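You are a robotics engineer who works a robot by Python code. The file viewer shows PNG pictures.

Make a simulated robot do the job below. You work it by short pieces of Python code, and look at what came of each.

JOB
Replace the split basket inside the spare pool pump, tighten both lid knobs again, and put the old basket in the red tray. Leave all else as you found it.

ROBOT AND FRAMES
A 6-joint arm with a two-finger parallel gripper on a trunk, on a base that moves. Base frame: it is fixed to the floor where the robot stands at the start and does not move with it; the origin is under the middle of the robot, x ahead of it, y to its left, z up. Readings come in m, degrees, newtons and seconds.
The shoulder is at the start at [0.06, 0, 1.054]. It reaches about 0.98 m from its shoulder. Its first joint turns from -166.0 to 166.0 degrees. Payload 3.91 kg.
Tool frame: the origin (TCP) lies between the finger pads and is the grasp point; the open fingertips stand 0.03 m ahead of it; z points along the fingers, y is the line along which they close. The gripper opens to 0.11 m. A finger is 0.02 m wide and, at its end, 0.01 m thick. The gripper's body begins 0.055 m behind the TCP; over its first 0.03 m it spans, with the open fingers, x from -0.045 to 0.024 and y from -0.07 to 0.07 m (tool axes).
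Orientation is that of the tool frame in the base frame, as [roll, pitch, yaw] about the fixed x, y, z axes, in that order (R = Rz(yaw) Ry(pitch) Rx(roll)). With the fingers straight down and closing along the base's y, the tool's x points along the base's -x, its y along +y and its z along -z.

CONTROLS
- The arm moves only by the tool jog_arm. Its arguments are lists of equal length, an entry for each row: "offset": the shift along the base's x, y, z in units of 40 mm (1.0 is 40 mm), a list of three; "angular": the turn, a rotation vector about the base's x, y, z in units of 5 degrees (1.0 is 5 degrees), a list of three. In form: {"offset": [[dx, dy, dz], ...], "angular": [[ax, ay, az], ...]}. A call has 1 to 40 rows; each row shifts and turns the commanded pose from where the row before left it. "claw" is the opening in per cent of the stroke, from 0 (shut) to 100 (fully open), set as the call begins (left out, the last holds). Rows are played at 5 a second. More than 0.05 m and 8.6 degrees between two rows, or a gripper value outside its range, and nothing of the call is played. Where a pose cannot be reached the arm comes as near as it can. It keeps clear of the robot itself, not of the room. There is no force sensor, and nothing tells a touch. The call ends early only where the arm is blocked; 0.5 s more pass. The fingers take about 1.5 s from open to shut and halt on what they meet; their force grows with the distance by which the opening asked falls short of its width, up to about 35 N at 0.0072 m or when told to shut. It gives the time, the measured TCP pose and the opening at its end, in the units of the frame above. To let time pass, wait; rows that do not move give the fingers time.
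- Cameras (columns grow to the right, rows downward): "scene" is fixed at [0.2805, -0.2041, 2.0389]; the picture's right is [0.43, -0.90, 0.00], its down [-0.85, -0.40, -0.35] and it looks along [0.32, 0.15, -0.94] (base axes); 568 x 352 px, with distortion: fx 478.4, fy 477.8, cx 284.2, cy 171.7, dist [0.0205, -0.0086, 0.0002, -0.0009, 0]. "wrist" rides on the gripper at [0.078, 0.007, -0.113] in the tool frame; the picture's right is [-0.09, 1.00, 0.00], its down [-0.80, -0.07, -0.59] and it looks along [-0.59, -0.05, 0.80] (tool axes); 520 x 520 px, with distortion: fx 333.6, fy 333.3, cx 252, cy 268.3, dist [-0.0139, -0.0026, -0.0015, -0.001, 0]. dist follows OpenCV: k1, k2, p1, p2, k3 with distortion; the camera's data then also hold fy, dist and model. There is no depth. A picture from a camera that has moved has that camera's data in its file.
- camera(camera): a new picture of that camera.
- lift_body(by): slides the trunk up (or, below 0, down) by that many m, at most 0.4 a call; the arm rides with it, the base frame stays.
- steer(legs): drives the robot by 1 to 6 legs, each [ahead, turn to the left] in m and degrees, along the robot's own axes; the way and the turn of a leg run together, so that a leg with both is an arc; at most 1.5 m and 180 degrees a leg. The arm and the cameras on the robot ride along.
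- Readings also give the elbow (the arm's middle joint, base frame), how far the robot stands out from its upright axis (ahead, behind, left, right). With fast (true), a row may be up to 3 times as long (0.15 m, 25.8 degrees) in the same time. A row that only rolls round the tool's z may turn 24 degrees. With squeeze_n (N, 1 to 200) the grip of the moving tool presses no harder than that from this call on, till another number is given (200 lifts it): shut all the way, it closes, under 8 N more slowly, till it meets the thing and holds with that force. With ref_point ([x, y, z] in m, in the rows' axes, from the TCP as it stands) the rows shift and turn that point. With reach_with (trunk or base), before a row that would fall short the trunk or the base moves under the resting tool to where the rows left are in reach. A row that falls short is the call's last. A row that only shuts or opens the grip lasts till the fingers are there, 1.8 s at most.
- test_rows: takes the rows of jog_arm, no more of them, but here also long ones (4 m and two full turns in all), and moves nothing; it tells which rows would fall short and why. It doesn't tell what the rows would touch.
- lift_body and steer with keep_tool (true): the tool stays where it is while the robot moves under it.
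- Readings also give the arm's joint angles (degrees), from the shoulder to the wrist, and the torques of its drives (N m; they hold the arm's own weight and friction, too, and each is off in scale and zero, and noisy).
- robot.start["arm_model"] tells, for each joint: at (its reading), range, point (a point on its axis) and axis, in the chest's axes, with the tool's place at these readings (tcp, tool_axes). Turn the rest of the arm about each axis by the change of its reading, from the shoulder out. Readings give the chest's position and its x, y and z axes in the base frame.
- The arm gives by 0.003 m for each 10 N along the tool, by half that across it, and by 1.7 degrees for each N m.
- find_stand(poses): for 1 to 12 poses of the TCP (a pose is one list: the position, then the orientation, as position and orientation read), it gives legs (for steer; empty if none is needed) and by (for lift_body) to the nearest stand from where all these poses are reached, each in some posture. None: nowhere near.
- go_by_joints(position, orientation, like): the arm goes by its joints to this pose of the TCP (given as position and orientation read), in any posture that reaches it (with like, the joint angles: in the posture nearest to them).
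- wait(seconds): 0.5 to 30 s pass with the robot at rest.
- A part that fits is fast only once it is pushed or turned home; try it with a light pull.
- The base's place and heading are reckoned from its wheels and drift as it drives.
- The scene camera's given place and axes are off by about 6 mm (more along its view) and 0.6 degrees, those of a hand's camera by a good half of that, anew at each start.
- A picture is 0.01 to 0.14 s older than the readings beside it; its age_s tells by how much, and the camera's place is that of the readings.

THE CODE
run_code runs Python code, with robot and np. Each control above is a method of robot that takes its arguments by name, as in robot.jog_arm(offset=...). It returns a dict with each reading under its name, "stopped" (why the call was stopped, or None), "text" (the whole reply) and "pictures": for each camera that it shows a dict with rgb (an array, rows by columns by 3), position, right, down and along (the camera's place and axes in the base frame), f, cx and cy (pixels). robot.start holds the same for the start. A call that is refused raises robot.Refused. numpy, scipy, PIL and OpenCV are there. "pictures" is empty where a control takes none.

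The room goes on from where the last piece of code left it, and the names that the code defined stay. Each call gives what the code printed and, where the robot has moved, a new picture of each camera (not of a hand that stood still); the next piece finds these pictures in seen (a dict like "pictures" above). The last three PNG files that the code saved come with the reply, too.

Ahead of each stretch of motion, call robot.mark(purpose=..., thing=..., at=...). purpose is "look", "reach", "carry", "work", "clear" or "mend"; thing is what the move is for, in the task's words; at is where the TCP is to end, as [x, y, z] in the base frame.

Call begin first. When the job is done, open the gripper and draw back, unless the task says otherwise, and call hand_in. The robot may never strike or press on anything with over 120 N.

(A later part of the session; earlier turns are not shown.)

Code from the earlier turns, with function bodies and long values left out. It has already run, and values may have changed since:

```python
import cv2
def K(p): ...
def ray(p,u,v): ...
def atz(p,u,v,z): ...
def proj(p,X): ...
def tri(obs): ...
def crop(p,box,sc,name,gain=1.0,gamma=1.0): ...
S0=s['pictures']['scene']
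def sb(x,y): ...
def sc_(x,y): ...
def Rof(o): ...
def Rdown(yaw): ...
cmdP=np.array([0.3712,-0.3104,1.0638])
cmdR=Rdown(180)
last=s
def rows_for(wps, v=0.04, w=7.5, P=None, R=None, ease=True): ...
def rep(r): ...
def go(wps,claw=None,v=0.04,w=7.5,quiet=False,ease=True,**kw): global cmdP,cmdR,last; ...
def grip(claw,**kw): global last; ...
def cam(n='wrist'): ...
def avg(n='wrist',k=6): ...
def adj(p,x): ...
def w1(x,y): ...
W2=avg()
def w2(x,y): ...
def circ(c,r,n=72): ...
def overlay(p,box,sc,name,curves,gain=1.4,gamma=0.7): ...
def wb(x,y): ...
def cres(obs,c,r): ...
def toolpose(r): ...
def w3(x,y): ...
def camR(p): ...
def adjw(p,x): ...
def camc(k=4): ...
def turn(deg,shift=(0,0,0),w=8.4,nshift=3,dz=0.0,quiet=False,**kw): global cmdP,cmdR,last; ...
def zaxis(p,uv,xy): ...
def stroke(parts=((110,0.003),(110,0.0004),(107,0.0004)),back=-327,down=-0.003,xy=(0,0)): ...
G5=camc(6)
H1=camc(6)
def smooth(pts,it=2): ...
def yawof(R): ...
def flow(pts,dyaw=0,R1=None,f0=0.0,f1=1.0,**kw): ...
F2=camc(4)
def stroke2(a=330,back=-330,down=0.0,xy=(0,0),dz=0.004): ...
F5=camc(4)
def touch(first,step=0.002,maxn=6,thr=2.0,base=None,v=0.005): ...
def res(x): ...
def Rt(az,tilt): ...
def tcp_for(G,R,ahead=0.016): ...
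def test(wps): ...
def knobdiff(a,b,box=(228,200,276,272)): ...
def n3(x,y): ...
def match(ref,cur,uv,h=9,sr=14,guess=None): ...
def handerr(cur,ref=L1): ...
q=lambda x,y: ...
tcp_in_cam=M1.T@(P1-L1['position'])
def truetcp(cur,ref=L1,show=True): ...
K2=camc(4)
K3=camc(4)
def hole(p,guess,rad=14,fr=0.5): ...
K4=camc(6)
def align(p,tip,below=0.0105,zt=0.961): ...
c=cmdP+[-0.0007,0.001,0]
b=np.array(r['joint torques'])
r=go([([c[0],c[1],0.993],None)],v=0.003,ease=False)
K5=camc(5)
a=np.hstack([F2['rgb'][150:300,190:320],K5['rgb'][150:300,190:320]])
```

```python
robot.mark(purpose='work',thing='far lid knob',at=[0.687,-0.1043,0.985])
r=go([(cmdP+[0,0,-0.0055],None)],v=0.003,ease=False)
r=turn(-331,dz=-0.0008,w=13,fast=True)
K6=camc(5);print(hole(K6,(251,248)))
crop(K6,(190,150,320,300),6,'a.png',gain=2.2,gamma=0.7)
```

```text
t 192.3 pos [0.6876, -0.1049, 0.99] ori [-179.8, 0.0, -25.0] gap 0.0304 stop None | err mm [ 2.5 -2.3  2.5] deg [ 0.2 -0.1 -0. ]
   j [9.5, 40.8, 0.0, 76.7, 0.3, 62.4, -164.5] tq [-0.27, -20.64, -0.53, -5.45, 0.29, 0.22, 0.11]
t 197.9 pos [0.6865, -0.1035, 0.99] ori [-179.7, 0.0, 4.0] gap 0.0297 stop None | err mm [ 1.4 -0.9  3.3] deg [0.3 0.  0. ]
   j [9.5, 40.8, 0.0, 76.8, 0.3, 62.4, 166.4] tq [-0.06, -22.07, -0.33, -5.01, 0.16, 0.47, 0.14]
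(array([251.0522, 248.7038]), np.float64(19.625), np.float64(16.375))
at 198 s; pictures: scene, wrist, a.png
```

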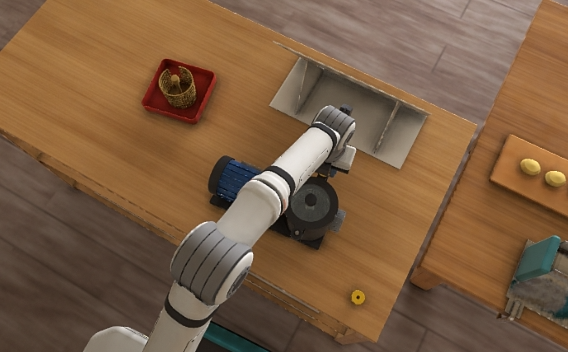

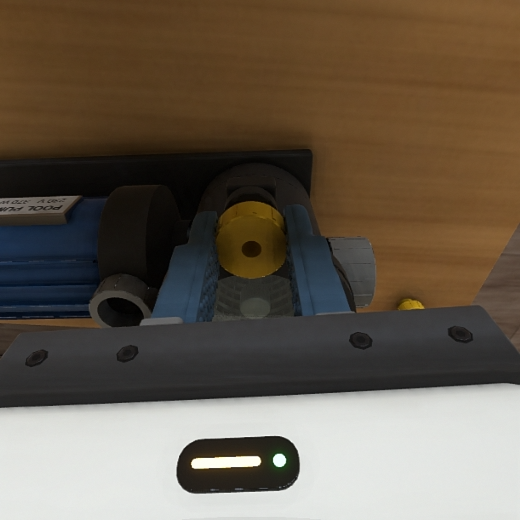

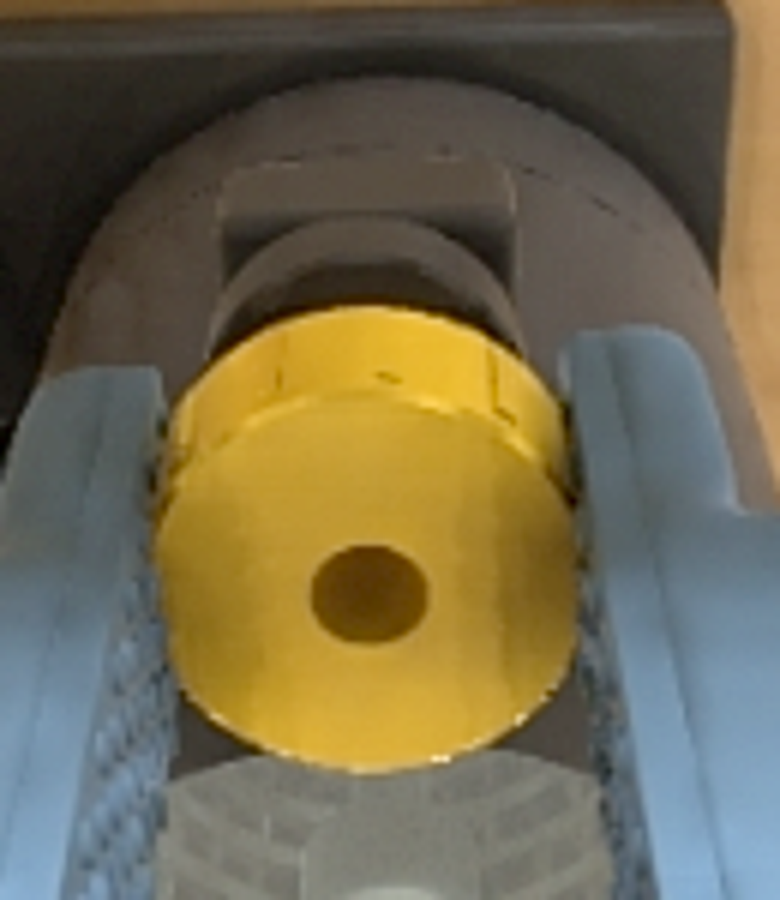

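```python
r=go([(cmdP+[0,0,0.0055],None)],v=0.003,ease=False)
K7=camc(4)
a=np.hstack([K6['rgb'][150:300,190:320],K7['rgb'][150:300,190:320]])
crop({'rgb':a},(0,0,260,150),6,'a.png',gain=2.2,gamma=0.7)
```

```text
t 198.4 pos [0.6866, -0.1035, 0.99] ori [-179.6, 0.0, 4.0] gap 0.0297 stop None | err mm [ 1.5 -0.9 -2.2] deg [0.4 0.  0. ]
   j [9.5, 40.7, 0.0, 76.9, 0.3, 62.5, 166.5] tq [0.17, -28.54, -0.46, -8.61, 0.14, 0.69, 0.11]
at 198 s; pictures: scene, wrist, a.png
```

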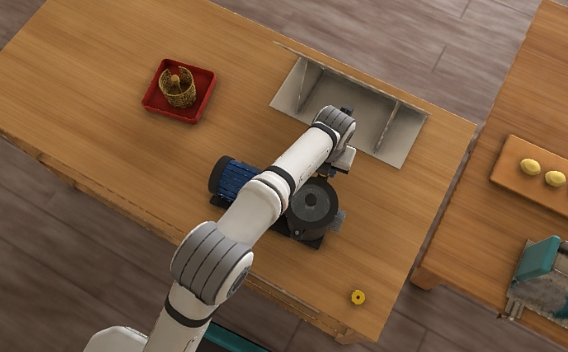

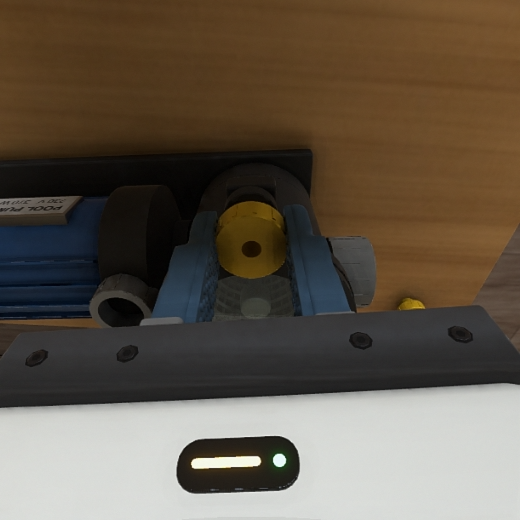

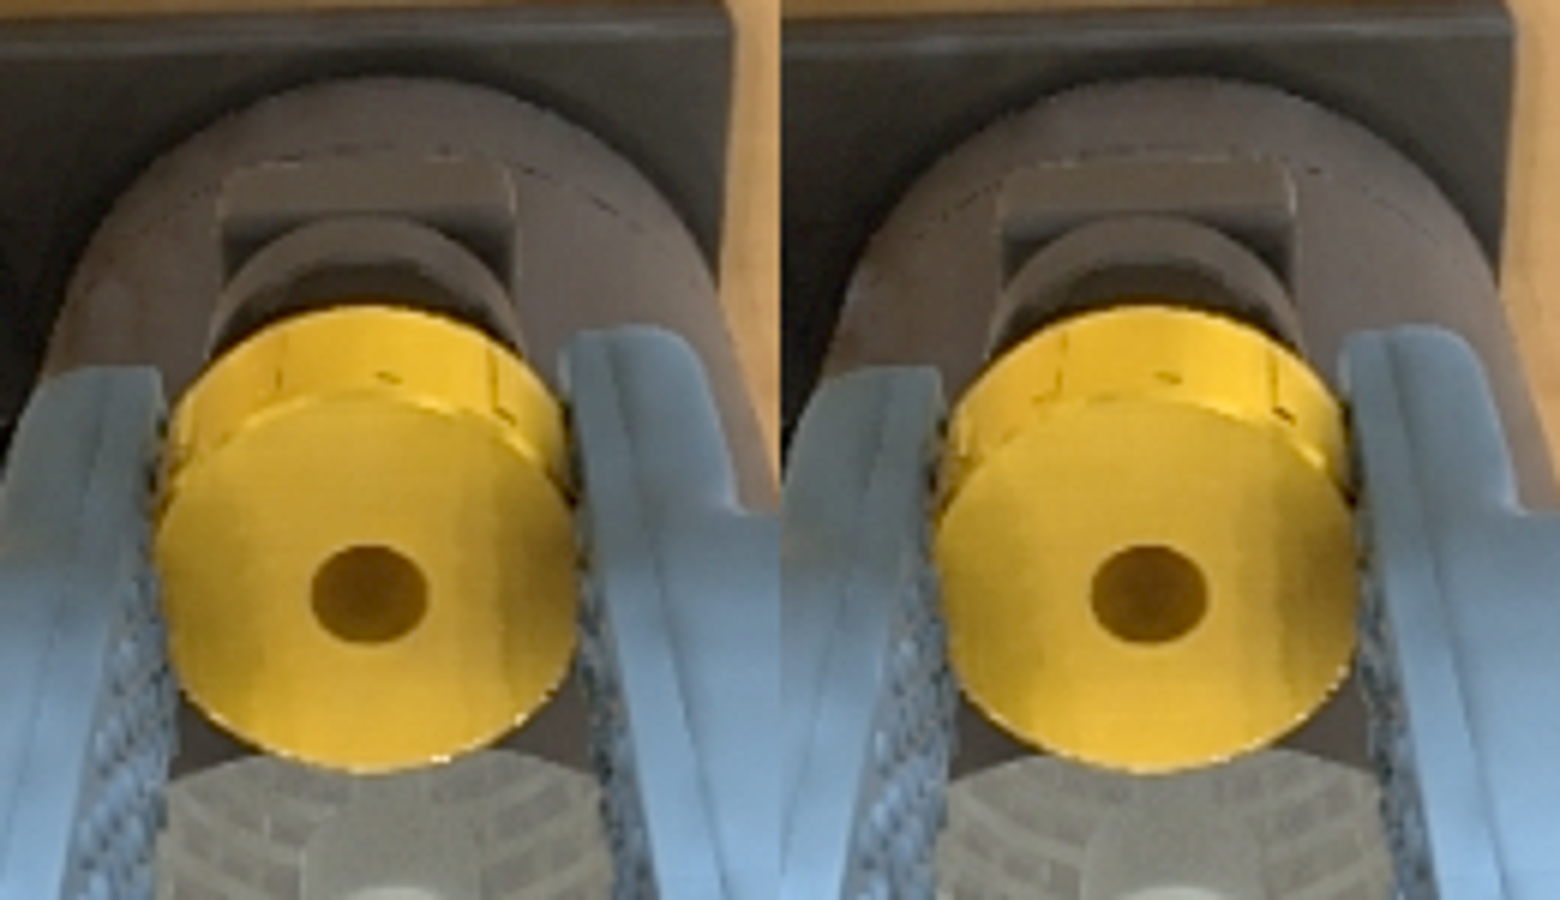

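```python
def regrip(back=331,down=0.0,xy=(0,0)):
    robot.jog_arm(offset=[[0,0,0]],angular=[[0,0,0]],claw=40)
    turn(back,w=22,shift=(xy[0],xy[1],down),nshift=15,fast=True,quiet=True)
    return grip(0)
for i in range(3):
    regrip(down=-0.0035 if i==0 else 0,xy=(0.0003,0.0002) if i==0 else (0,0))
    r=turn(-331,dz=-0.0012,w=17,fast=True)
    if abs(r['joint torques'][6]-0.15)>0.15 or r['stopped']: break
K8=camc(4);crop(K8,(190,150,320,300),6,'a.png',gain=2.2,gamma=0.7)
```

```text
t 203.9 pos [0.687, -0.1034, 0.9902] ori [-180.0, -0.1, -25.0] gap 0.0318 stop None | err mm [ 1.6 -1.   1.5] deg [-0.  -0.1  0. ]
   j [9.4, 40.7, 0.0, 76.7, -0.1, 62.5, -164.5] tq [-0.03, -22.84, -0.4, -6.15, 0.0, 0.67, 0.16]
t 208.4 pos [0.6872, -0.1038, 0.9898] ori [-180.0, -0.1, 3.6] gap 0.0318 stop None | err mm [ 1.8 -1.4  2.3] deg [ 0.  -0.1 -0.4]
   j [9.4, 40.7, 0.0, 76.8, 0.0, 62.3, 167.0] tq [-0.15, -21.51, -0.4, -5.66, 0.12, 0.56, 0.18]
t 213.1 pos [0.6864, -0.1047, 0.9876] ori [-179.8, -0.1, -24.9] gap 0.0309 stop None | err mm [ 1.  -2.3  0.1] deg [ 0.1 -0.2  0.1]
   j [9.5, 40.7, 0.0, 77.0, 0.2, 62.1, -164.7] tq [-0.48, -22.86, -0.36, -6.88, 0.16, 0.22, 0.13]
t 217.6 pos [0.687, -0.1041, 0.9881] ori [-179.8, -0.2, 3.7] gap 0.0309 stop None | err mm [ 1.6 -1.7  1.8] deg [ 0.2 -0.2 -0.3]
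   j [9.5, 40.8, 0.0, 77.1, 0.2, 62.0, 166.7] tq [-0.15, -21.89, -0.31, -5.29, 0.16, 0.54, 0.21]
t 222.9 pos [0.6865, -0.1031, 0.9873] ori [-179.9, 0.4, -25.0] gap 0.0304 stop None | err mm [ 1.1 -0.7  1. ] deg [ 0.3  0.3 -0. ]
   j [9.5, 41.0, 0.0, 76.8, 0.2, 62.4, -164.6] tq [0.09, -23.47, -0.26, -6.92, 0.09, -0.02, 0.08]
t 227.3 pos [0.6867, -0.1048, 0.9856] ori [-179.8, 0.0, 3.8] gap 0.0296 stop None | err mm [ 1.3 -2.4  0.5] deg [ 0.2  0.  -0.2]
   j [9.5, 41.0, 0.0, 77.0, 0.2, 61.9, 166.6] tq [-1.32, -21.92, -0.38, -6.1, 0.17, -0.01, 0.22]
at 227 s; pictures: scene, wrist, a.png
```

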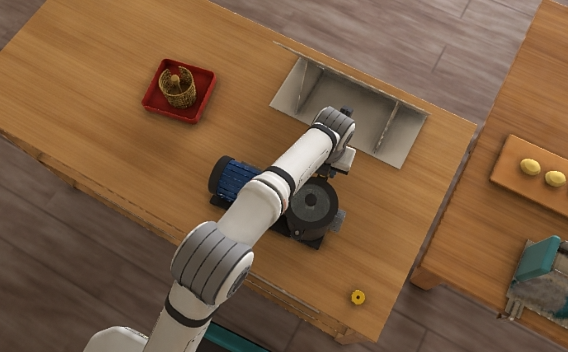

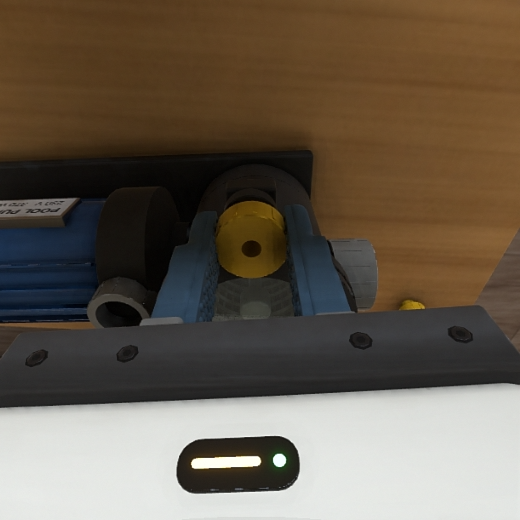

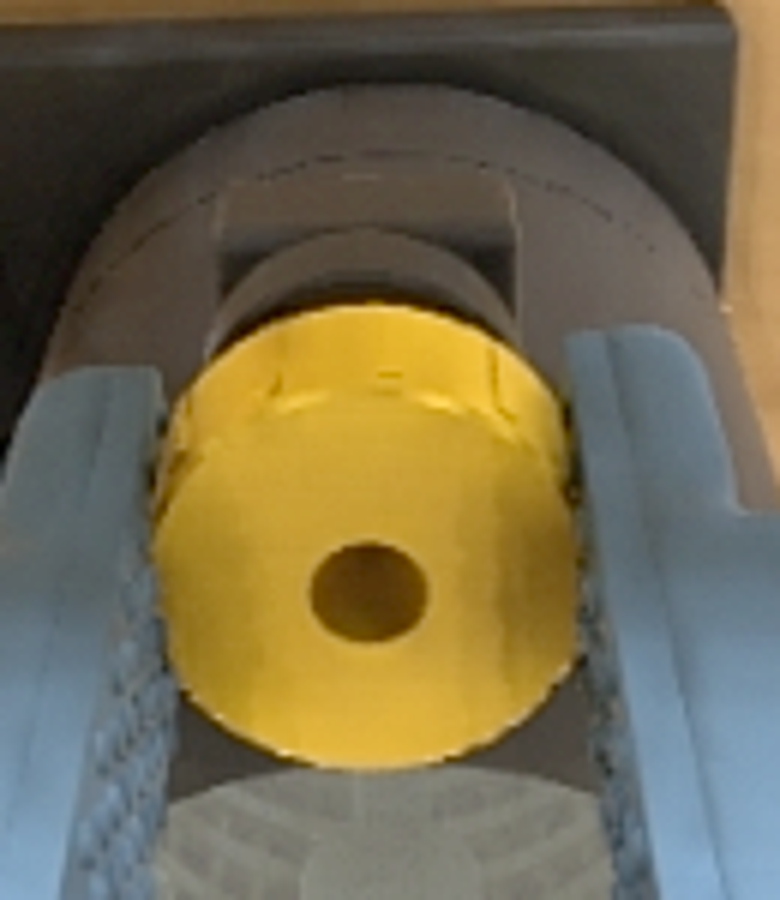

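```python
regrip(back=280,down=0.0)
tot=0;hist=[]
for a in [60]+[20]*10:
    r=turn(-a,dz=-0.0001,w=10,fast=True,quiet=True);tot+=a
    e=np.degrees((Rof(r['orientation'])*cmdR.inv()).as_rotvec())[2]
    print(tot,'tq7',r['joint torques'][6],'yawerr',round(e,1),'gap',r['finger_gap'],r['position'])
    if r['joint torques'][6]>0.40 or r['stopped']: break
K9=camc(4);crop(K9,(190,150,320,300),6,'a.png',gain=2.2,gamma=0.7)
```

```text
t 232.1 pos [0.6872, -0.1054, 0.9835] ori [-179.9, -0.1, -76.0] gap 0.0311 stop None | err mm [ 1.8 -3.  -1.6] deg [-0.1 -0.1  0. ]
   j [9.5, 41.1, 0.0, 77.1, -0.1, 61.9, -113.5] tq [-0.09, -24.4, -0.55, -7.12, 0.19, 0.64, 0.18]
60 tq7 0.15 yawerr 0.0 gap 0.0311 [0.6864, -0.1037, 0.9832]
80 tq7 0.22 yawerr 0.2 gap 0.0311 [0.6863, -0.1036, 0.9831]
100 tq7 0.17 yawerr -0.1 gap 0.0311 [0.6862, -0.1034, 0.983]
120 tq7 0.22 yawerr -0.1 gap 0.0311 [0.686, -0.1035, 0.9828]
140 tq7 0.34 yawerr 0.2 gap 0.0308 [0.6873, -0.1044, 0.984]
160 tq7 0.52 yawerr 0.8 gap 0.0293 [0.6869, -0.1041, 0.984]
at 237 s; pictures: scene, wrist, a.png
```

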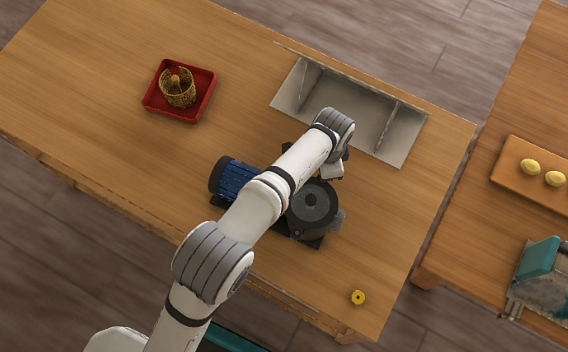

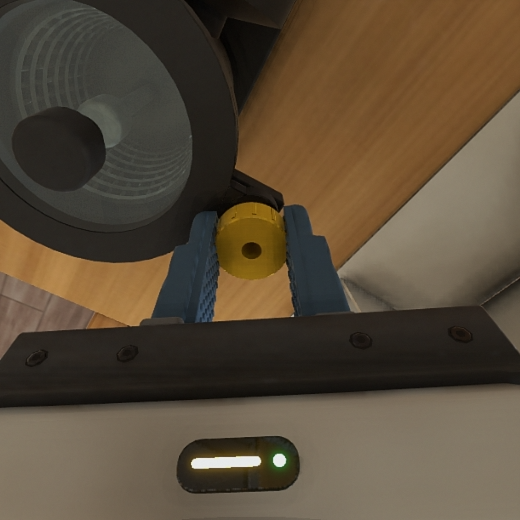

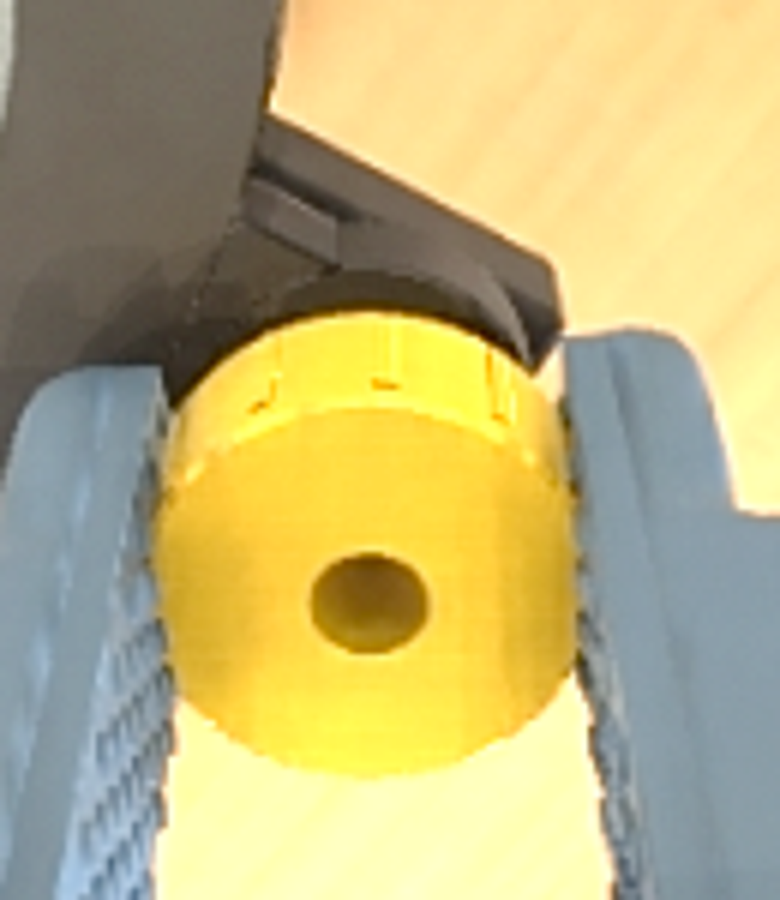

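```python
strips=[K9['rgb'][195:240,205:300]]
for a in [12]*3:
    r=turn(-a,w=6,quiet=True);tot+=a
    e=np.degrees((Rof(r['orientation'])*cmdR.inv()).as_rotvec())[2]
    print(tot,'tq7',r['joint torques'][6],'yawerr',round(e,1),'gap',r['finger_gap'],r['position'])
    strips.append(camc(4)['rgb'][195:240,205:300])
    if r['joint torques'][6]>0.95 or r['stopped']: break
a=np.vstack(strips);crop({'rgb':a},(0,0,95,a.shape[0]),8,'a.png',gain=1.4,gamma=1)
```

```text
172 tq7 0.89 yawerr 1.3 gap 0.0292 [0.6869, -0.1042, 0.9839]
184 tq7 1.13 yawerr 1.7 gap 0.0298 [0.6869, -0.1039, 0.9839]
at 239 s; pictures: scene, wrist, a.png
```

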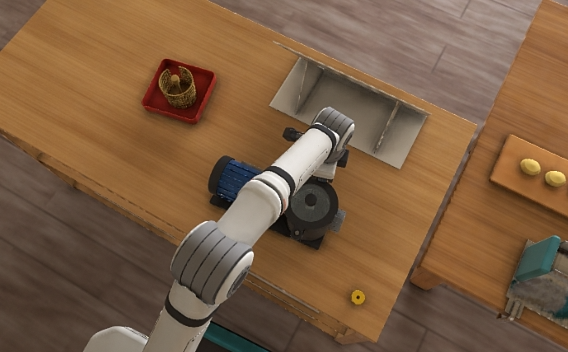

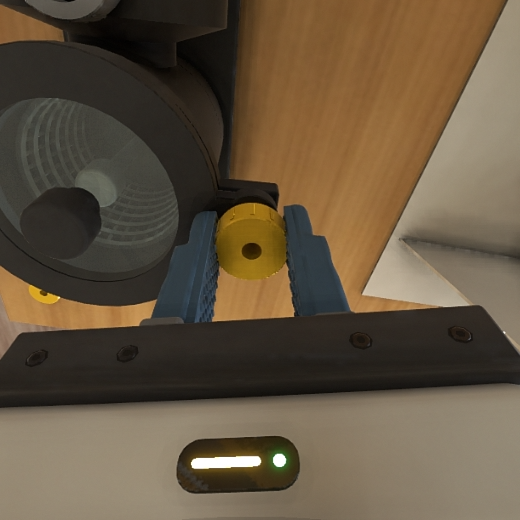

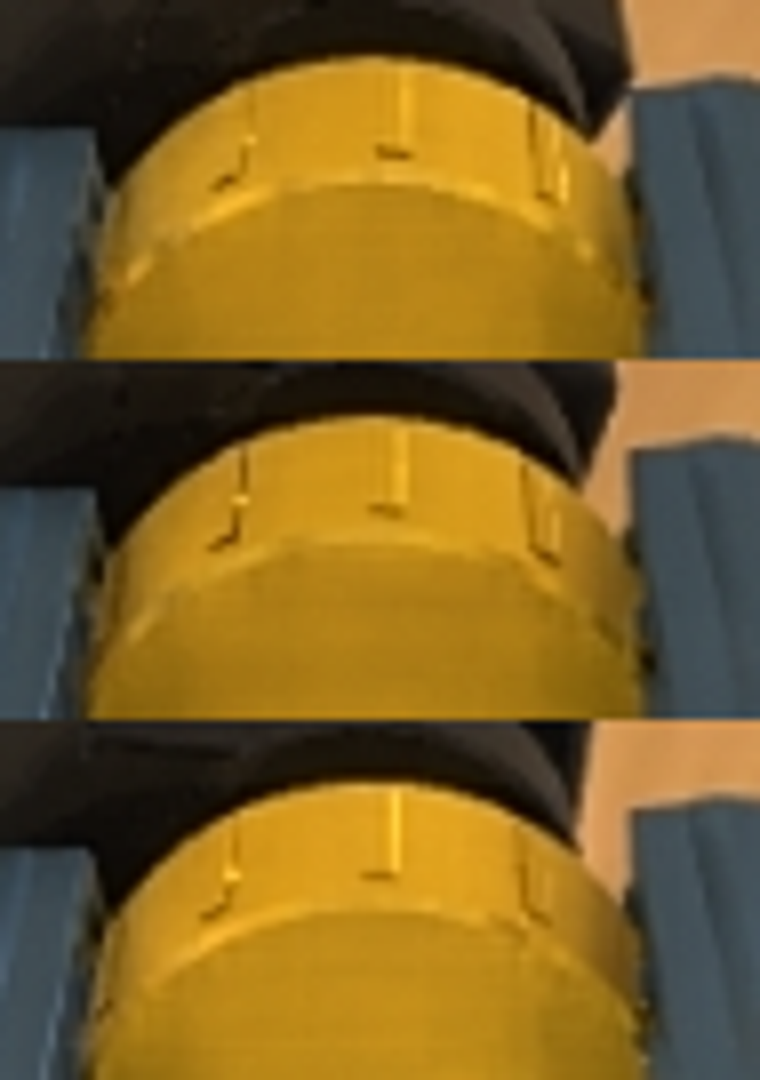

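```python
robot.mark(purpose='clear',thing='far lid knob',at=[0.687,-0.104,1.04])
grip(43)
robot.mark(purpose='reach',thing='near lid knob',at=[0.4705,-0.2998,0.817])
print(yawof(cmdR))
r=flow([cmdP+[0,0,0.085],[0.469,-0.2988,1.06],[0.469,-0.2988,0.846]],dyaw=270-yawof(cmdR),f0=0.06,f1=0.92,w=8.3)
M1_=camc(5);h=hole(M1_,(251,216));print(h,atz(M1_,*h[0],0.8055),M1_['position']+camR(M1_)@tcp_in_cam)
S4=avg('scene',4);crop(S4,(270,150,360,250),9,'a.png',gain=1.4,gamma=0.7)
```

```text
t 239.7 pos [0.6865, -0.105, 0.982] ori [180.0, 0.1, 100.1] gap 0.0479 stop None | err mm [ 1.1 -2.6 -2.5] deg [-0.1 -0.   0.1]
   j [9.6, 41.1, 0.0, 77.3, 0.1, 61.6, 70.3] tq [-1.21, -23.18, -0.41, -7.09, 0.35, 0.26, 0.18]
99.99999999999999
t 244.6 pos [0.4712, -0.3007, 0.8452] ori [179.8, -0.1, -89.9] gap 0.0479 stop None | err mm [ 2.2 -1.9 -0.8] deg [-0.1  0.2  0.1]
   j [36.1, 38.7, 0.0, 109.0, -0.2, 32.5, -125.8] tq [-0.63, -20.91, -0.33, -4.17, 0.32, 0.09, 0.19]
(array([249.2373, 217.561 ]), np.float64(17.25), np.float64(15.625)) [ 0.4726 -0.2998  0.8055] [ 0.4704 -0.3005  0.8457]
at 245 s; pictures: scene, wrist, a.png
```

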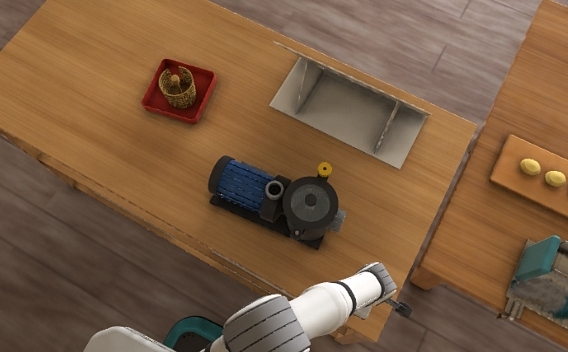

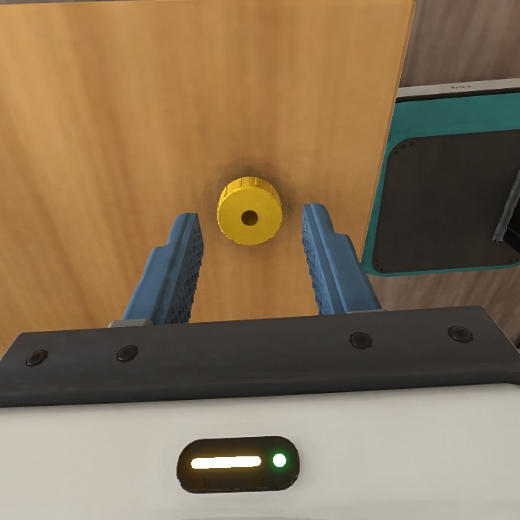

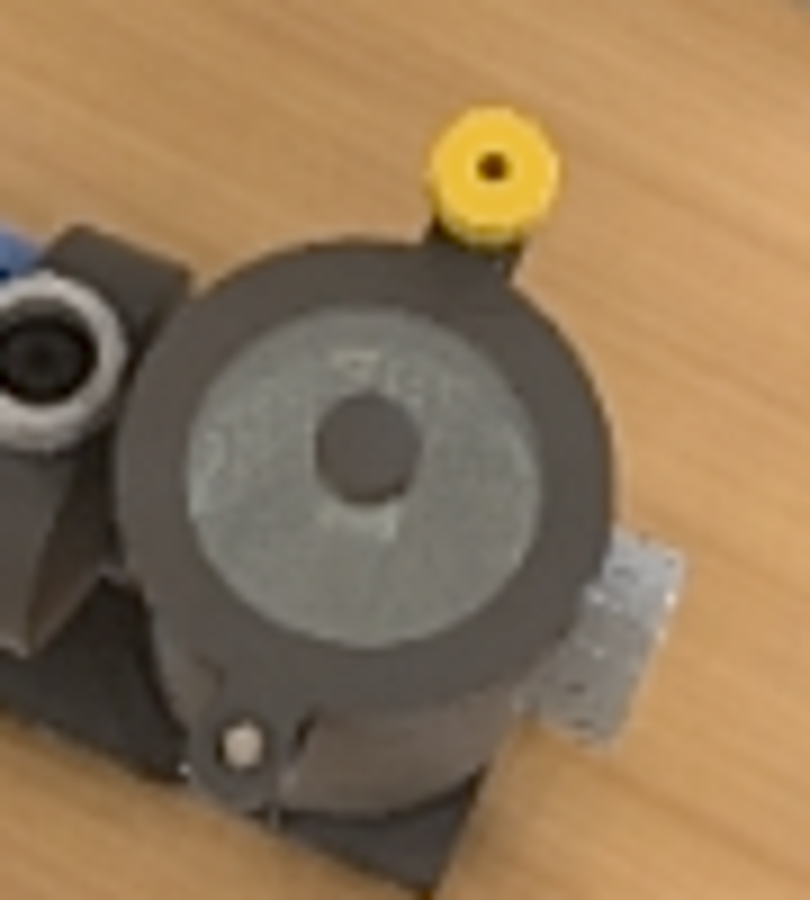

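```python
r=go([([0.4700,-0.2986,0.816],None)],v=0.015)
grip(0)
M2=camc(4);h2=hole(M2,(251,249));print(h2);pickz=last['position'][2]
robot.mark(purpose='carry',thing='near lid knob',at=[0.523,-0.1073,0.99])
r=go([(cmdP+[0,0,0.015],None)],v=0.006,ease=False)
M3=camc(4);h3=hole(M3,(251,249));print(h3)
if np.linalg.norm(h3[0]-h2[0])<1:
    r=flow([[0.47,-0.2986,1.05],[0.5215,-0.1057,1.06],[0.5215,-0.1057,1.033]],dyaw=62,f0=0.1,f1=0.9)
    M4=camc(6);print(hole(M4,(251,248)))
    crop(M4,(180,130,330,290),7,'a.png',gain=1.8,gamma=0.7)
```

```text
t 245.7 pos [0.4718, -0.3007, 0.8141] ori [179.9, 0.1, -90.2] gap 0.0479 stop None | err mm [ 1.8 -2.1 -1.9] deg [ 0.1  0.1 -0.2]
   j [36.1, 42.3, 0.0, 108.5, -0.3, 29.4, -125.7] tq [-0.96, -20.74, -0.4, -3.69, 0.33, 0.13, 0.17]
t 246.4 pos [0.4718, -0.3002, 0.814] ori [179.9, 0.1, -90.2] gap 0.0319 stop None | err mm [ 1.8 -1.6 -2. ] deg [ 0.1  0.1 -0.2]
   j [36.1, 42.3, 0.0, 108.5, -0.3, 29.3, -125.6] tq [-1.34, -20.81, -0.4, -3.67, 0.34, 0.23, 0.19]
(array([251.1693, 251.5577]), np.float64(19.875), np.float64(17.0))
t 247.5 pos [0.4719, -0.2991, 0.8295] ori [179.9, 0.1, -90.2] gap 0.0319 stop None | err mm [ 1.9 -0.5 -1.5] deg [ 0.1  0.1 -0.2]
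   j [36.0, 40.5, 0.0, 108.8, -0.3, 30.9, -125.6] tq [-1.53, -21.06, -0.28, -4.03, 0.33, 0.21, 0.2]
(array([251.1853, 251.5554]), np.float64(19.875), np.float64(16.875))
t 250.3 pos [0.523, -0.1071, 1.0323] ori [-179.9, -0.1, -28.2] gap 0.0319 stop None | err mm [ 1.5 -1.4 -0.7] deg [ 0.  -0.1 -0.2]
   j [13.1, 17.0, 0.0, 109.2, 0.1, 53.7, -164.9] tq [-0.77, -16.07, -0.28, -6.22, 0.28, 0.1, 0.2]
(array([251.1406, 251.22  ]), np.float64(20.0), np.float64(16.375))
at 250 s; pictures: scene, wrist, a.png
```

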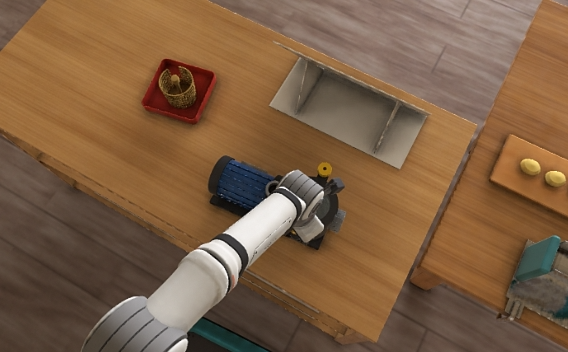

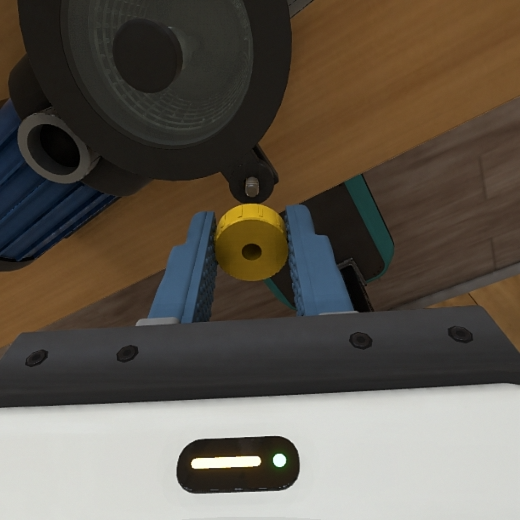

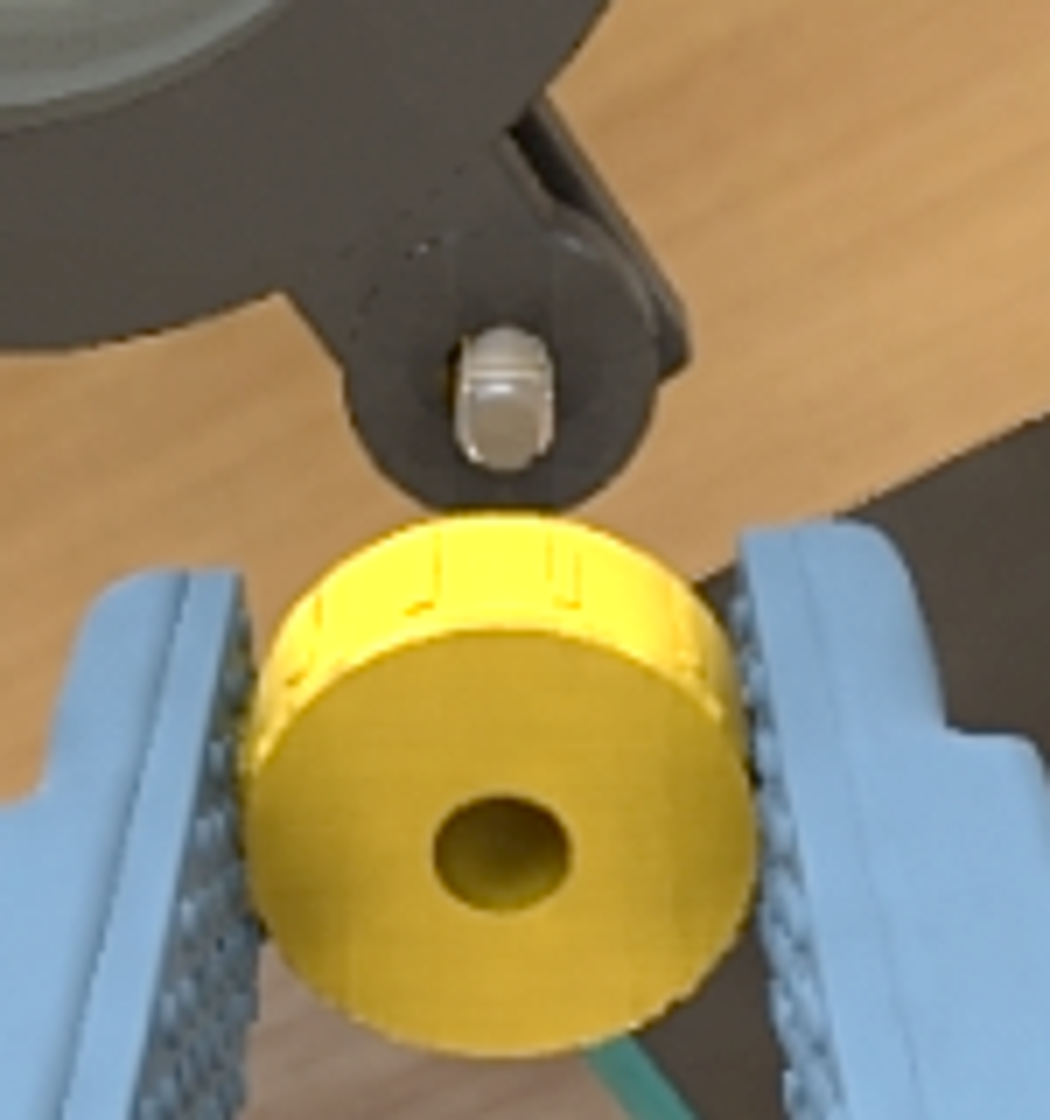

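```python
sh=align(M4,(180+503/7-.43,130+435/7-.43),below=0.009)
c=cmdP+[0.0005,-0.0001,0]
r=go([([c[0],c[1],1.002],None)],v=0.012,ease=False)
b=np.array(r['joint torques'])
r=go([([c[0],c[1],0.993],None)],v=0.003,ease=False)
print(np.array(r['joint torques'])-b)
M5=camc(5);print(hole(M5,(251,248)))
a=np.hstack([G5['rgb'][150:300,190:320],M5['rgb'][150:300,190:320]])
crop({'rgb':a},(0,0,260,150),6,'a.png',gain=2.2,gamma=0.7)
```

```text
tcp [ 0.5222 -0.1084  1.0322] knob [ 0.5224 -0.107   1.0232] stud [ 0.5228 -0.1071  0.961 ] shift mm [ 0.4 -0.1]
t 251.2 pos [0.5236, -0.1082, 0.9999] ori [-179.9, 0.0, -28.3] gap 0.0319 stop None | err mm [ 1.6 -2.4 -2.1] deg [ 0.1 -0.  -0.3]
   j [13.2, 19.6, 0.0, 111.0, 0.1, 49.4, -165.0] tq [-1.15, -16.66, -0.49, -6.0, 0.32, 0.09, 0.17]
t 252.0 pos [0.5234, -0.1083, 0.9923] ori [-179.9, -0.1, -28.1] gap 0.0319 stop None | err mm [ 1.4 -2.5 -0.7] deg [ 0.  -0.1 -0.1]
   j [13.1, 20.3, 0.0, 111.5, 0.1, 48.1, -165.0] tq [-1.2, -16.68, -0.53, -5.75, 0.35, 0.11, 0.18]
[-0.05 -0.02 -0.04  0.25  0.03  0.02  0.01]
(array([251.1427, 251.1777]), np.float64(19.75), np.float64(16.375))
at 252 s; pictures: scene, wrist, a.png
```

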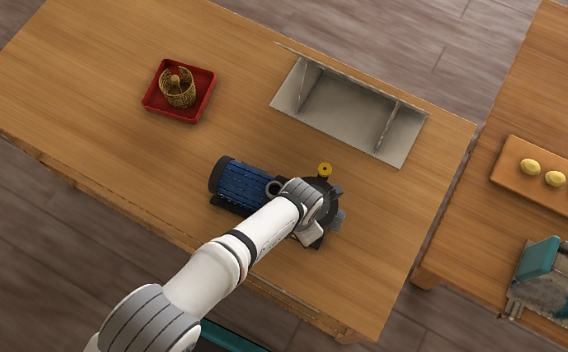

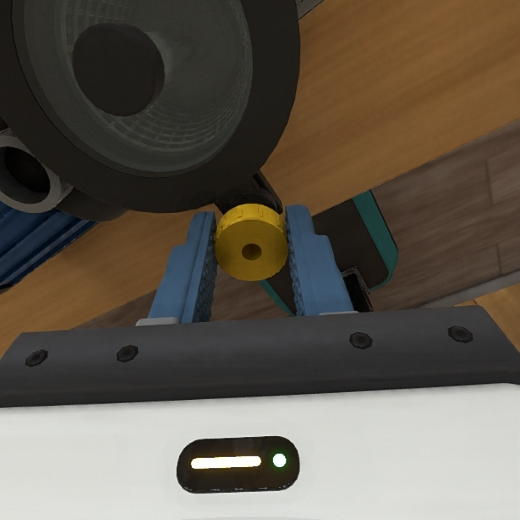

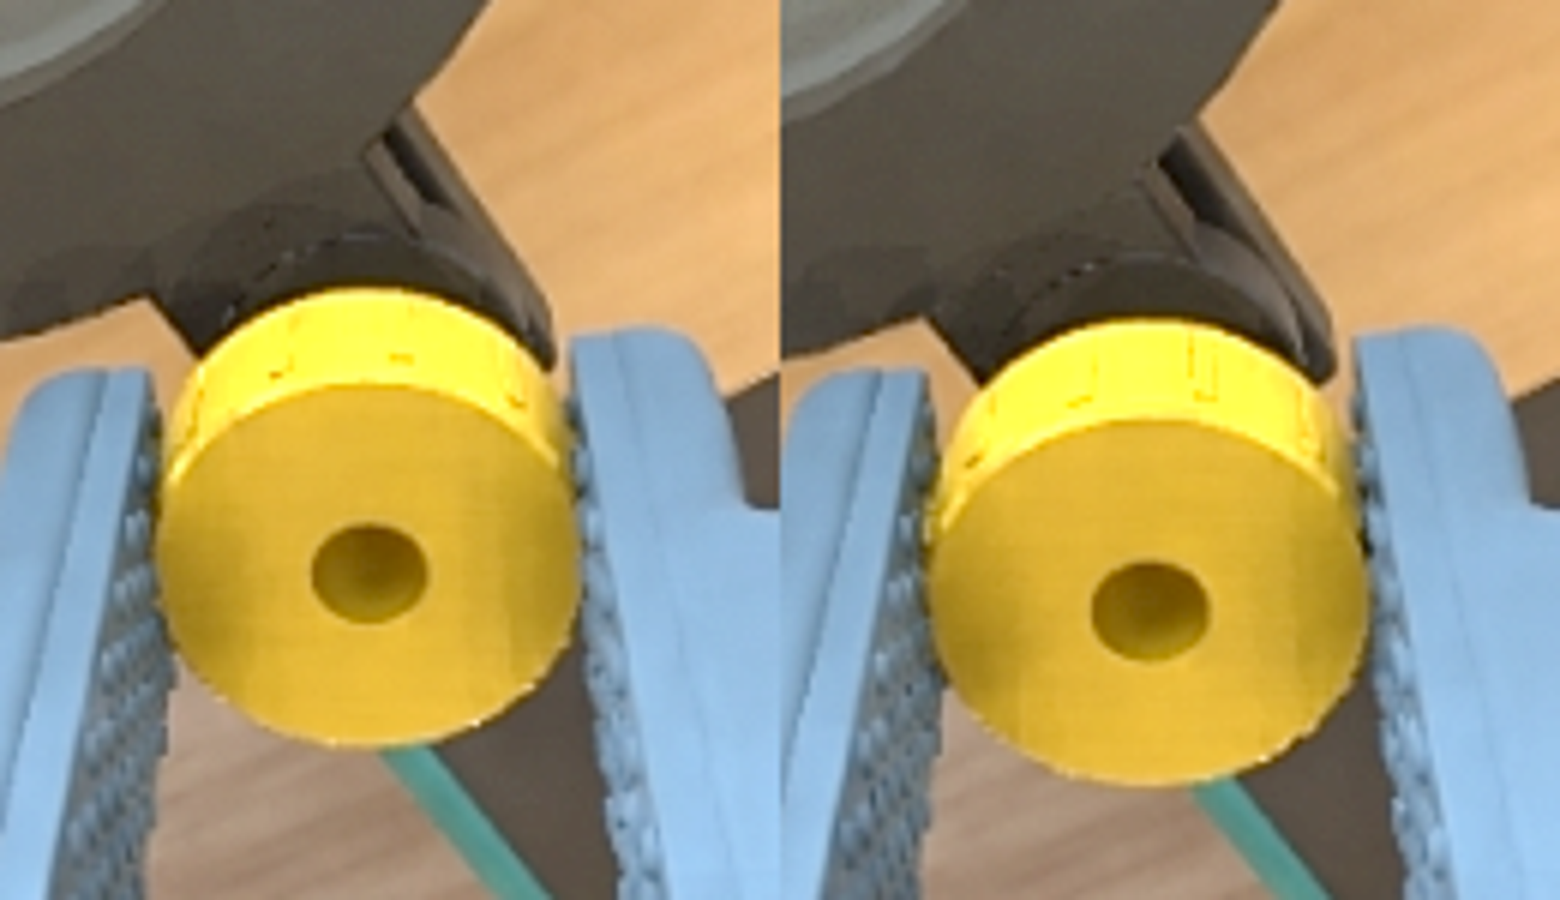

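```python
robot.mark(purpose='work',thing='near lid knob',at=[0.523,-0.1073,0.985])
r=go([(cmdP+[0,0,-0.0055],None)],v=0.003,ease=False)
r=turn(-329,dz=-0.0010,w=13,fast=True)
z0=r['position'][2]
r=go([(cmdP+[0,0,0.006],None)],v=0.003,ease=False)
print('rose',r['position'][2]-z0)
```

```text
t 252.7 pos [0.5248, -0.1069, 0.9906] ori [180.0, 0.0, -28.1] gap 0.0319 stop None | err mm [ 2.8 -1.1  3.1] deg [ 0.   0.  -0.1]
   j [13.1, 20.7, 0.0, 111.6, 0.0, 47.7, -164.9] tq [-0.84, -13.8, -0.44, -4.38, 0.5, 0.1, 0.09]
t 258.3 pos [0.5243, -0.107, 0.9872] ori [180.0, 0.1, 3.3] gap 0.0319 stop None | err mm [ 2.3 -1.2  0.7] deg [-0.   0.1  0.3]
   j [13.1, 20.8, 0.0, 111.7, 0.0, 47.5, 163.6] tq [-1.48, -14.99, -0.3, -5.4, 0.3, 0.14, 0.16]
t 258.9 pos [0.5243, -0.1071, 0.9872] ori [180.0, 0.0, 3.2] gap 0.0319 stop None | err mm [ 2.3 -1.3 -5.3] deg [-0.   0.   0.2]
   j [13.1, 20.6, 0.0, 111.7, 0.0, 47.6, 163.7] tq [-1.32, -22.86, -0.44, -9.74, 0.36, 0.09, 0.13]
rose 0.0
at 259 s; pictures: scene, wrist
```

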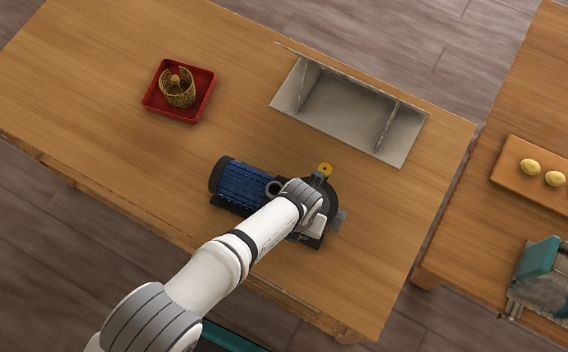

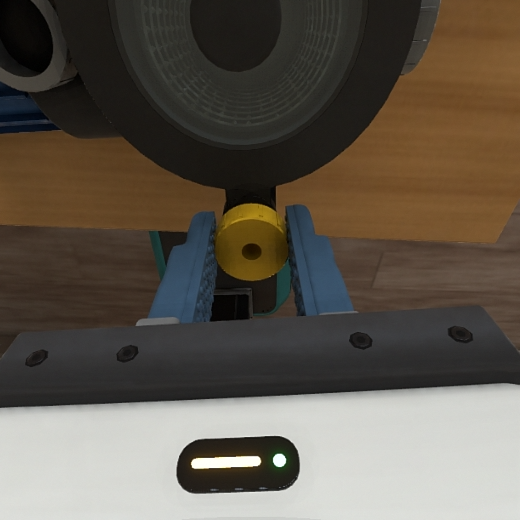

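```python
early=False
for i in range(3):
    regrip(back=329,down=-0.003 if i==0 else 0,xy=(-0.0003,0.0) if i==0 else (0,0))
    r=turn(-329,dz=-0.0012,w=17,fast=True)
    if abs(r['joint torques'][6]-0.15)>0.15 or r['stopped']: early=True;break
if not early:
    regrip(back=280)
    tot=0
    for a in [110]+[20]*7:
        if last['joint torques'][6]>0.3: a=12
        r=turn(-a,dz=-0.0001,w=12 if a>20 else 7,fast=a>20,quiet=True);tot+=a
        e=np.degrees((Rof(r['orientation'])*cmdR.inv()).as_rotvec())[2]
        print(tot,'tq7',r['joint torques'][6],'yawerr',round(e,1),'gap',r['finger_gap'],r['position'])
        if r['joint torques'][6]>0.85 or r['stopped']: break
M6=camc(4);crop(M6,(190,150,320,300),6,'a.png',gain=1.6,gamma=0.7)
```

```text
t 264.0 pos [0.5227, -0.1072, 0.9891] ori [179.8, 0.0, -28.0] gap 0.0302 stop None | err mm [ 1.  -1.4 -0.4] deg [-0.2  0.1  0. ]
   j [13.0, 20.7, 0.0, 111.5, -0.3, 47.9, -164.9] tq [-0.72, -16.16, -0.46, -5.84, 0.32, 0.27, 0.13]
t 268.6 pos [0.5237, -0.1081, 0.9879] ori [179.9, 0.0, 2.9] gap 0.0302 stop None | err mm [ 2.  -2.3 -0.4] deg [-0.1 -0.  -0.1]
   j [13.0, 20.7, 0.0, 111.7, -0.2, 47.6, 164.2] tq [-1.03, -16.64, -0.35, -5.64, 0.4, -0.03, 0.13]
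t 273.9 pos [0.5239, -0.1075, 0.9866] ori [-179.8, 0.0, -27.9] gap 0.0308 stop None | err mm [ 2.2 -1.7 -1.7] deg [ 0.2 -0.1  0.1]
   j [13.2, 20.8, 0.0, 111.8, 0.2, 47.3, -165.4] tq [-1.28, -17.46, -0.42, -6.96, 0.36, 0.1, 0.15]
t 278.3 pos [0.5231, -0.1066, 0.9849] ori [-179.8, 0.0, 3.0] gap 0.031 stop None | err mm [ 1.4 -0.8 -2.2] deg [0.2 0.  0. ]
   j [13.2, 20.9, 0.0, 111.8, 0.3, 47.3, 163.6] tq [-1.08, -17.67, -0.51, -7.24, 0.45, 0.04, 0.18]
t 284.2 pos [0.5229, -0.1081, 0.9846] ori [179.9, 0.1, -28.0] gap 0.0319 stop None | err mm [ 1.2 -2.3 -2.5] deg [-0.   0.1  0. ]
   j [13.0, 20.9, 0.0, 111.8, -0.1, 47.3, -165.0] tq [-1.31, -16.64, -0.52, -5.95, 0.56, -0.14, 0.11]
t 288.6 pos [0.5223, -0.1074, 0.9842] ori [179.9, 0.1, 2.9] gap 0.0319 stop None | err mm [ 0.6 -1.6 -1.7] deg [-0.1  0.1 -0.1]
   j [13.0, 21.0, 0.0, 111.9, -0.1, 47.1, 164.2] tq [-1.09, -15.19, -0.59, -5.33, 0.36, 0.01, 0.22]
t 293.2 pos [0.5219, -0.1072, 0.9836] ori [-179.9, -0.1, -76.9] gap 0.0309 stop None | err mm [ 0.2 -1.4 -2.3] deg [-0.1 -0.1  0.1]
   j [13.0, 20.9, 0.0, 112.2, 0.0, 46.6, -116.1] tq [-1.22, -16.64, -0.4, -5.65, 0.32, 0.16, 0.16]
110 tq7 0.09 yawerr 0.0 gap 0.0309 [0.5239, -0.1073, 0.982]
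130 tq7 0.31 yawerr 0.2 gap 0.0309 [0.5239, -0.1074, 0.982]
142 tq7 0.42 yawerr 0.7 gap 0.0309 [0.5239, -0.1075, 0.982]
154 tq7 0.76 yawerr 1.3 gap 0.031 [0.5238, -0.1075, 0.982]
166 tq7 0.66 yawerr 0.9 gap 0.032 [0.5227, -0.1086, 0.9827]
178 tq7 -0.01 yawerr 0.1 gap 0.031 [0.5224, -0.1083, 0.9828]
198 tq7 1.0 yawerr 1.4 gap 0.0296 [0.5222, -0.1086, 0.9825]
at 301 s; pictures: scene, wrist, a.png
```

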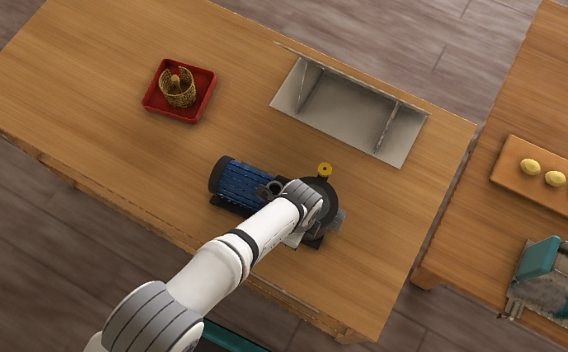

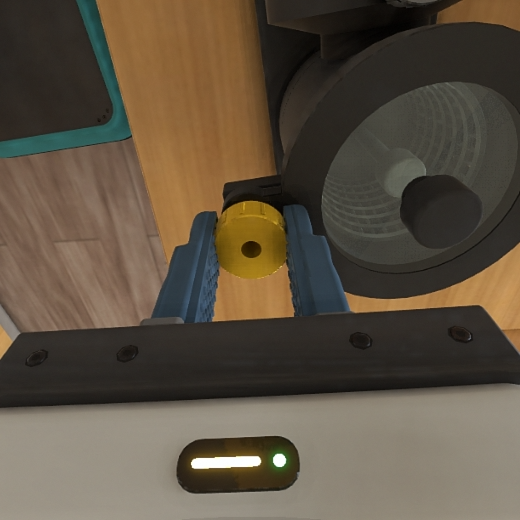

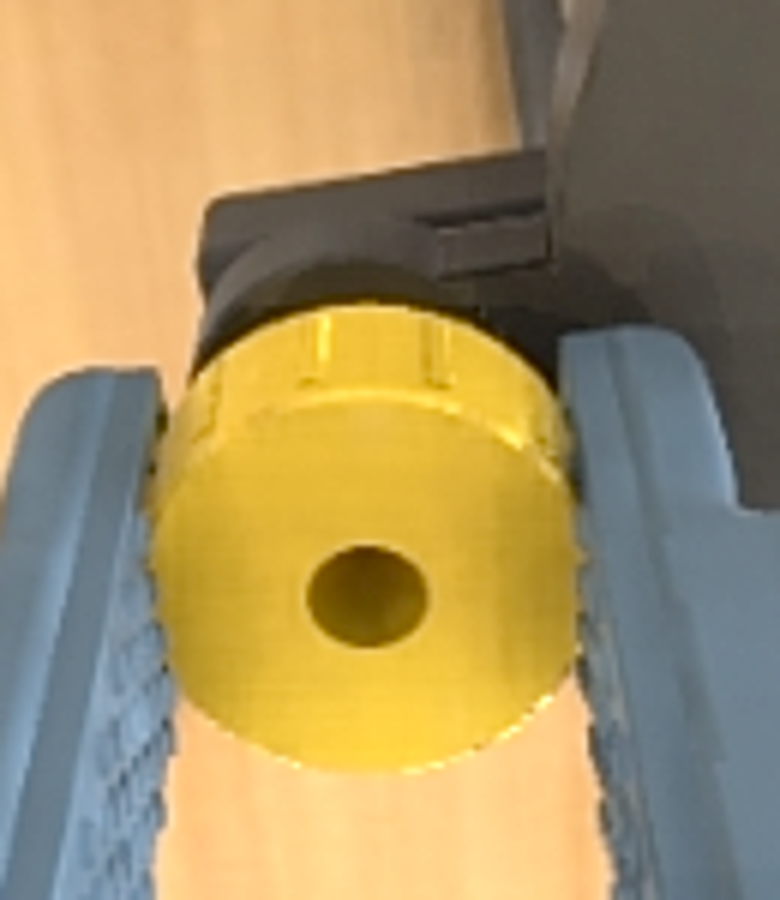

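```python
robot.mark(purpose='clear',thing='near lid knob',at=[0.44,-0.24,1.08])
grip(45)
r=go([(cmdP+[0,0,0.05],None)],v=0.025,ease=False,quiet=True)
E1=camc(5)
r=flow([cmdP+[0,0,0.04],[0.44,-0.24,1.08]],claw=100)
S5=avg('scene',5)
a=np.hstack([W2['rgb'][20:270,200:520],E1['rgb'][20:270,200:520]]);crop({'rgb':a},(0,0,640,250),3,'a.png',gain=1.6,gamma=0.7)
a=np.vstack([S0['rgb'][30:270,90:460],S5['rgb'][30:270,90:460]]);crop({'rgb':a},(0,0,370,480),3,'b.png',gamma=0.8)
for n,g in(('near',sb(817,765)),('far',sb(1038,267))): print(n,g,match(S0,S5,g,h=7,sr=4))
```

```text
t 302.2 pos [0.5238, -0.1075, 0.9815] ori [-179.9, 0.1, 85.1] gap 0.0497 stop None | err mm [ 2.1 -1.7 -3.7] deg [-0.1  0.1  0.1]
   j [13.0, 21.4, 0.0, 111.8, -0.1, 46.9, 81.9] tq [-0.96, -17.12, -0.25, -5.59, 0.38, 0.18, 0.2]
t 304.8 pos [0.4423, -0.2425, 1.0769] ori [180.0, 0.0, 85.1] gap 0.1101 stop None | err mm [ 2.3 -2.5 -3.1] deg [-0.  -0.   0.1]
   j [32.4, 11.2, 0.0, 109.5, 0.0, 59.3, 62.5] tq [-1.36, -13.62, -0.44, -6.72, 0.3, 0.19, 0.17]
near (296.685, 230.185) (array([296.685, 230.185]), 0.984)
far (324.31, 167.935) (array([324.31 , 167.935]), 0.964)
at 305 s; pictures: scene, wrist, a.png, b.png
```

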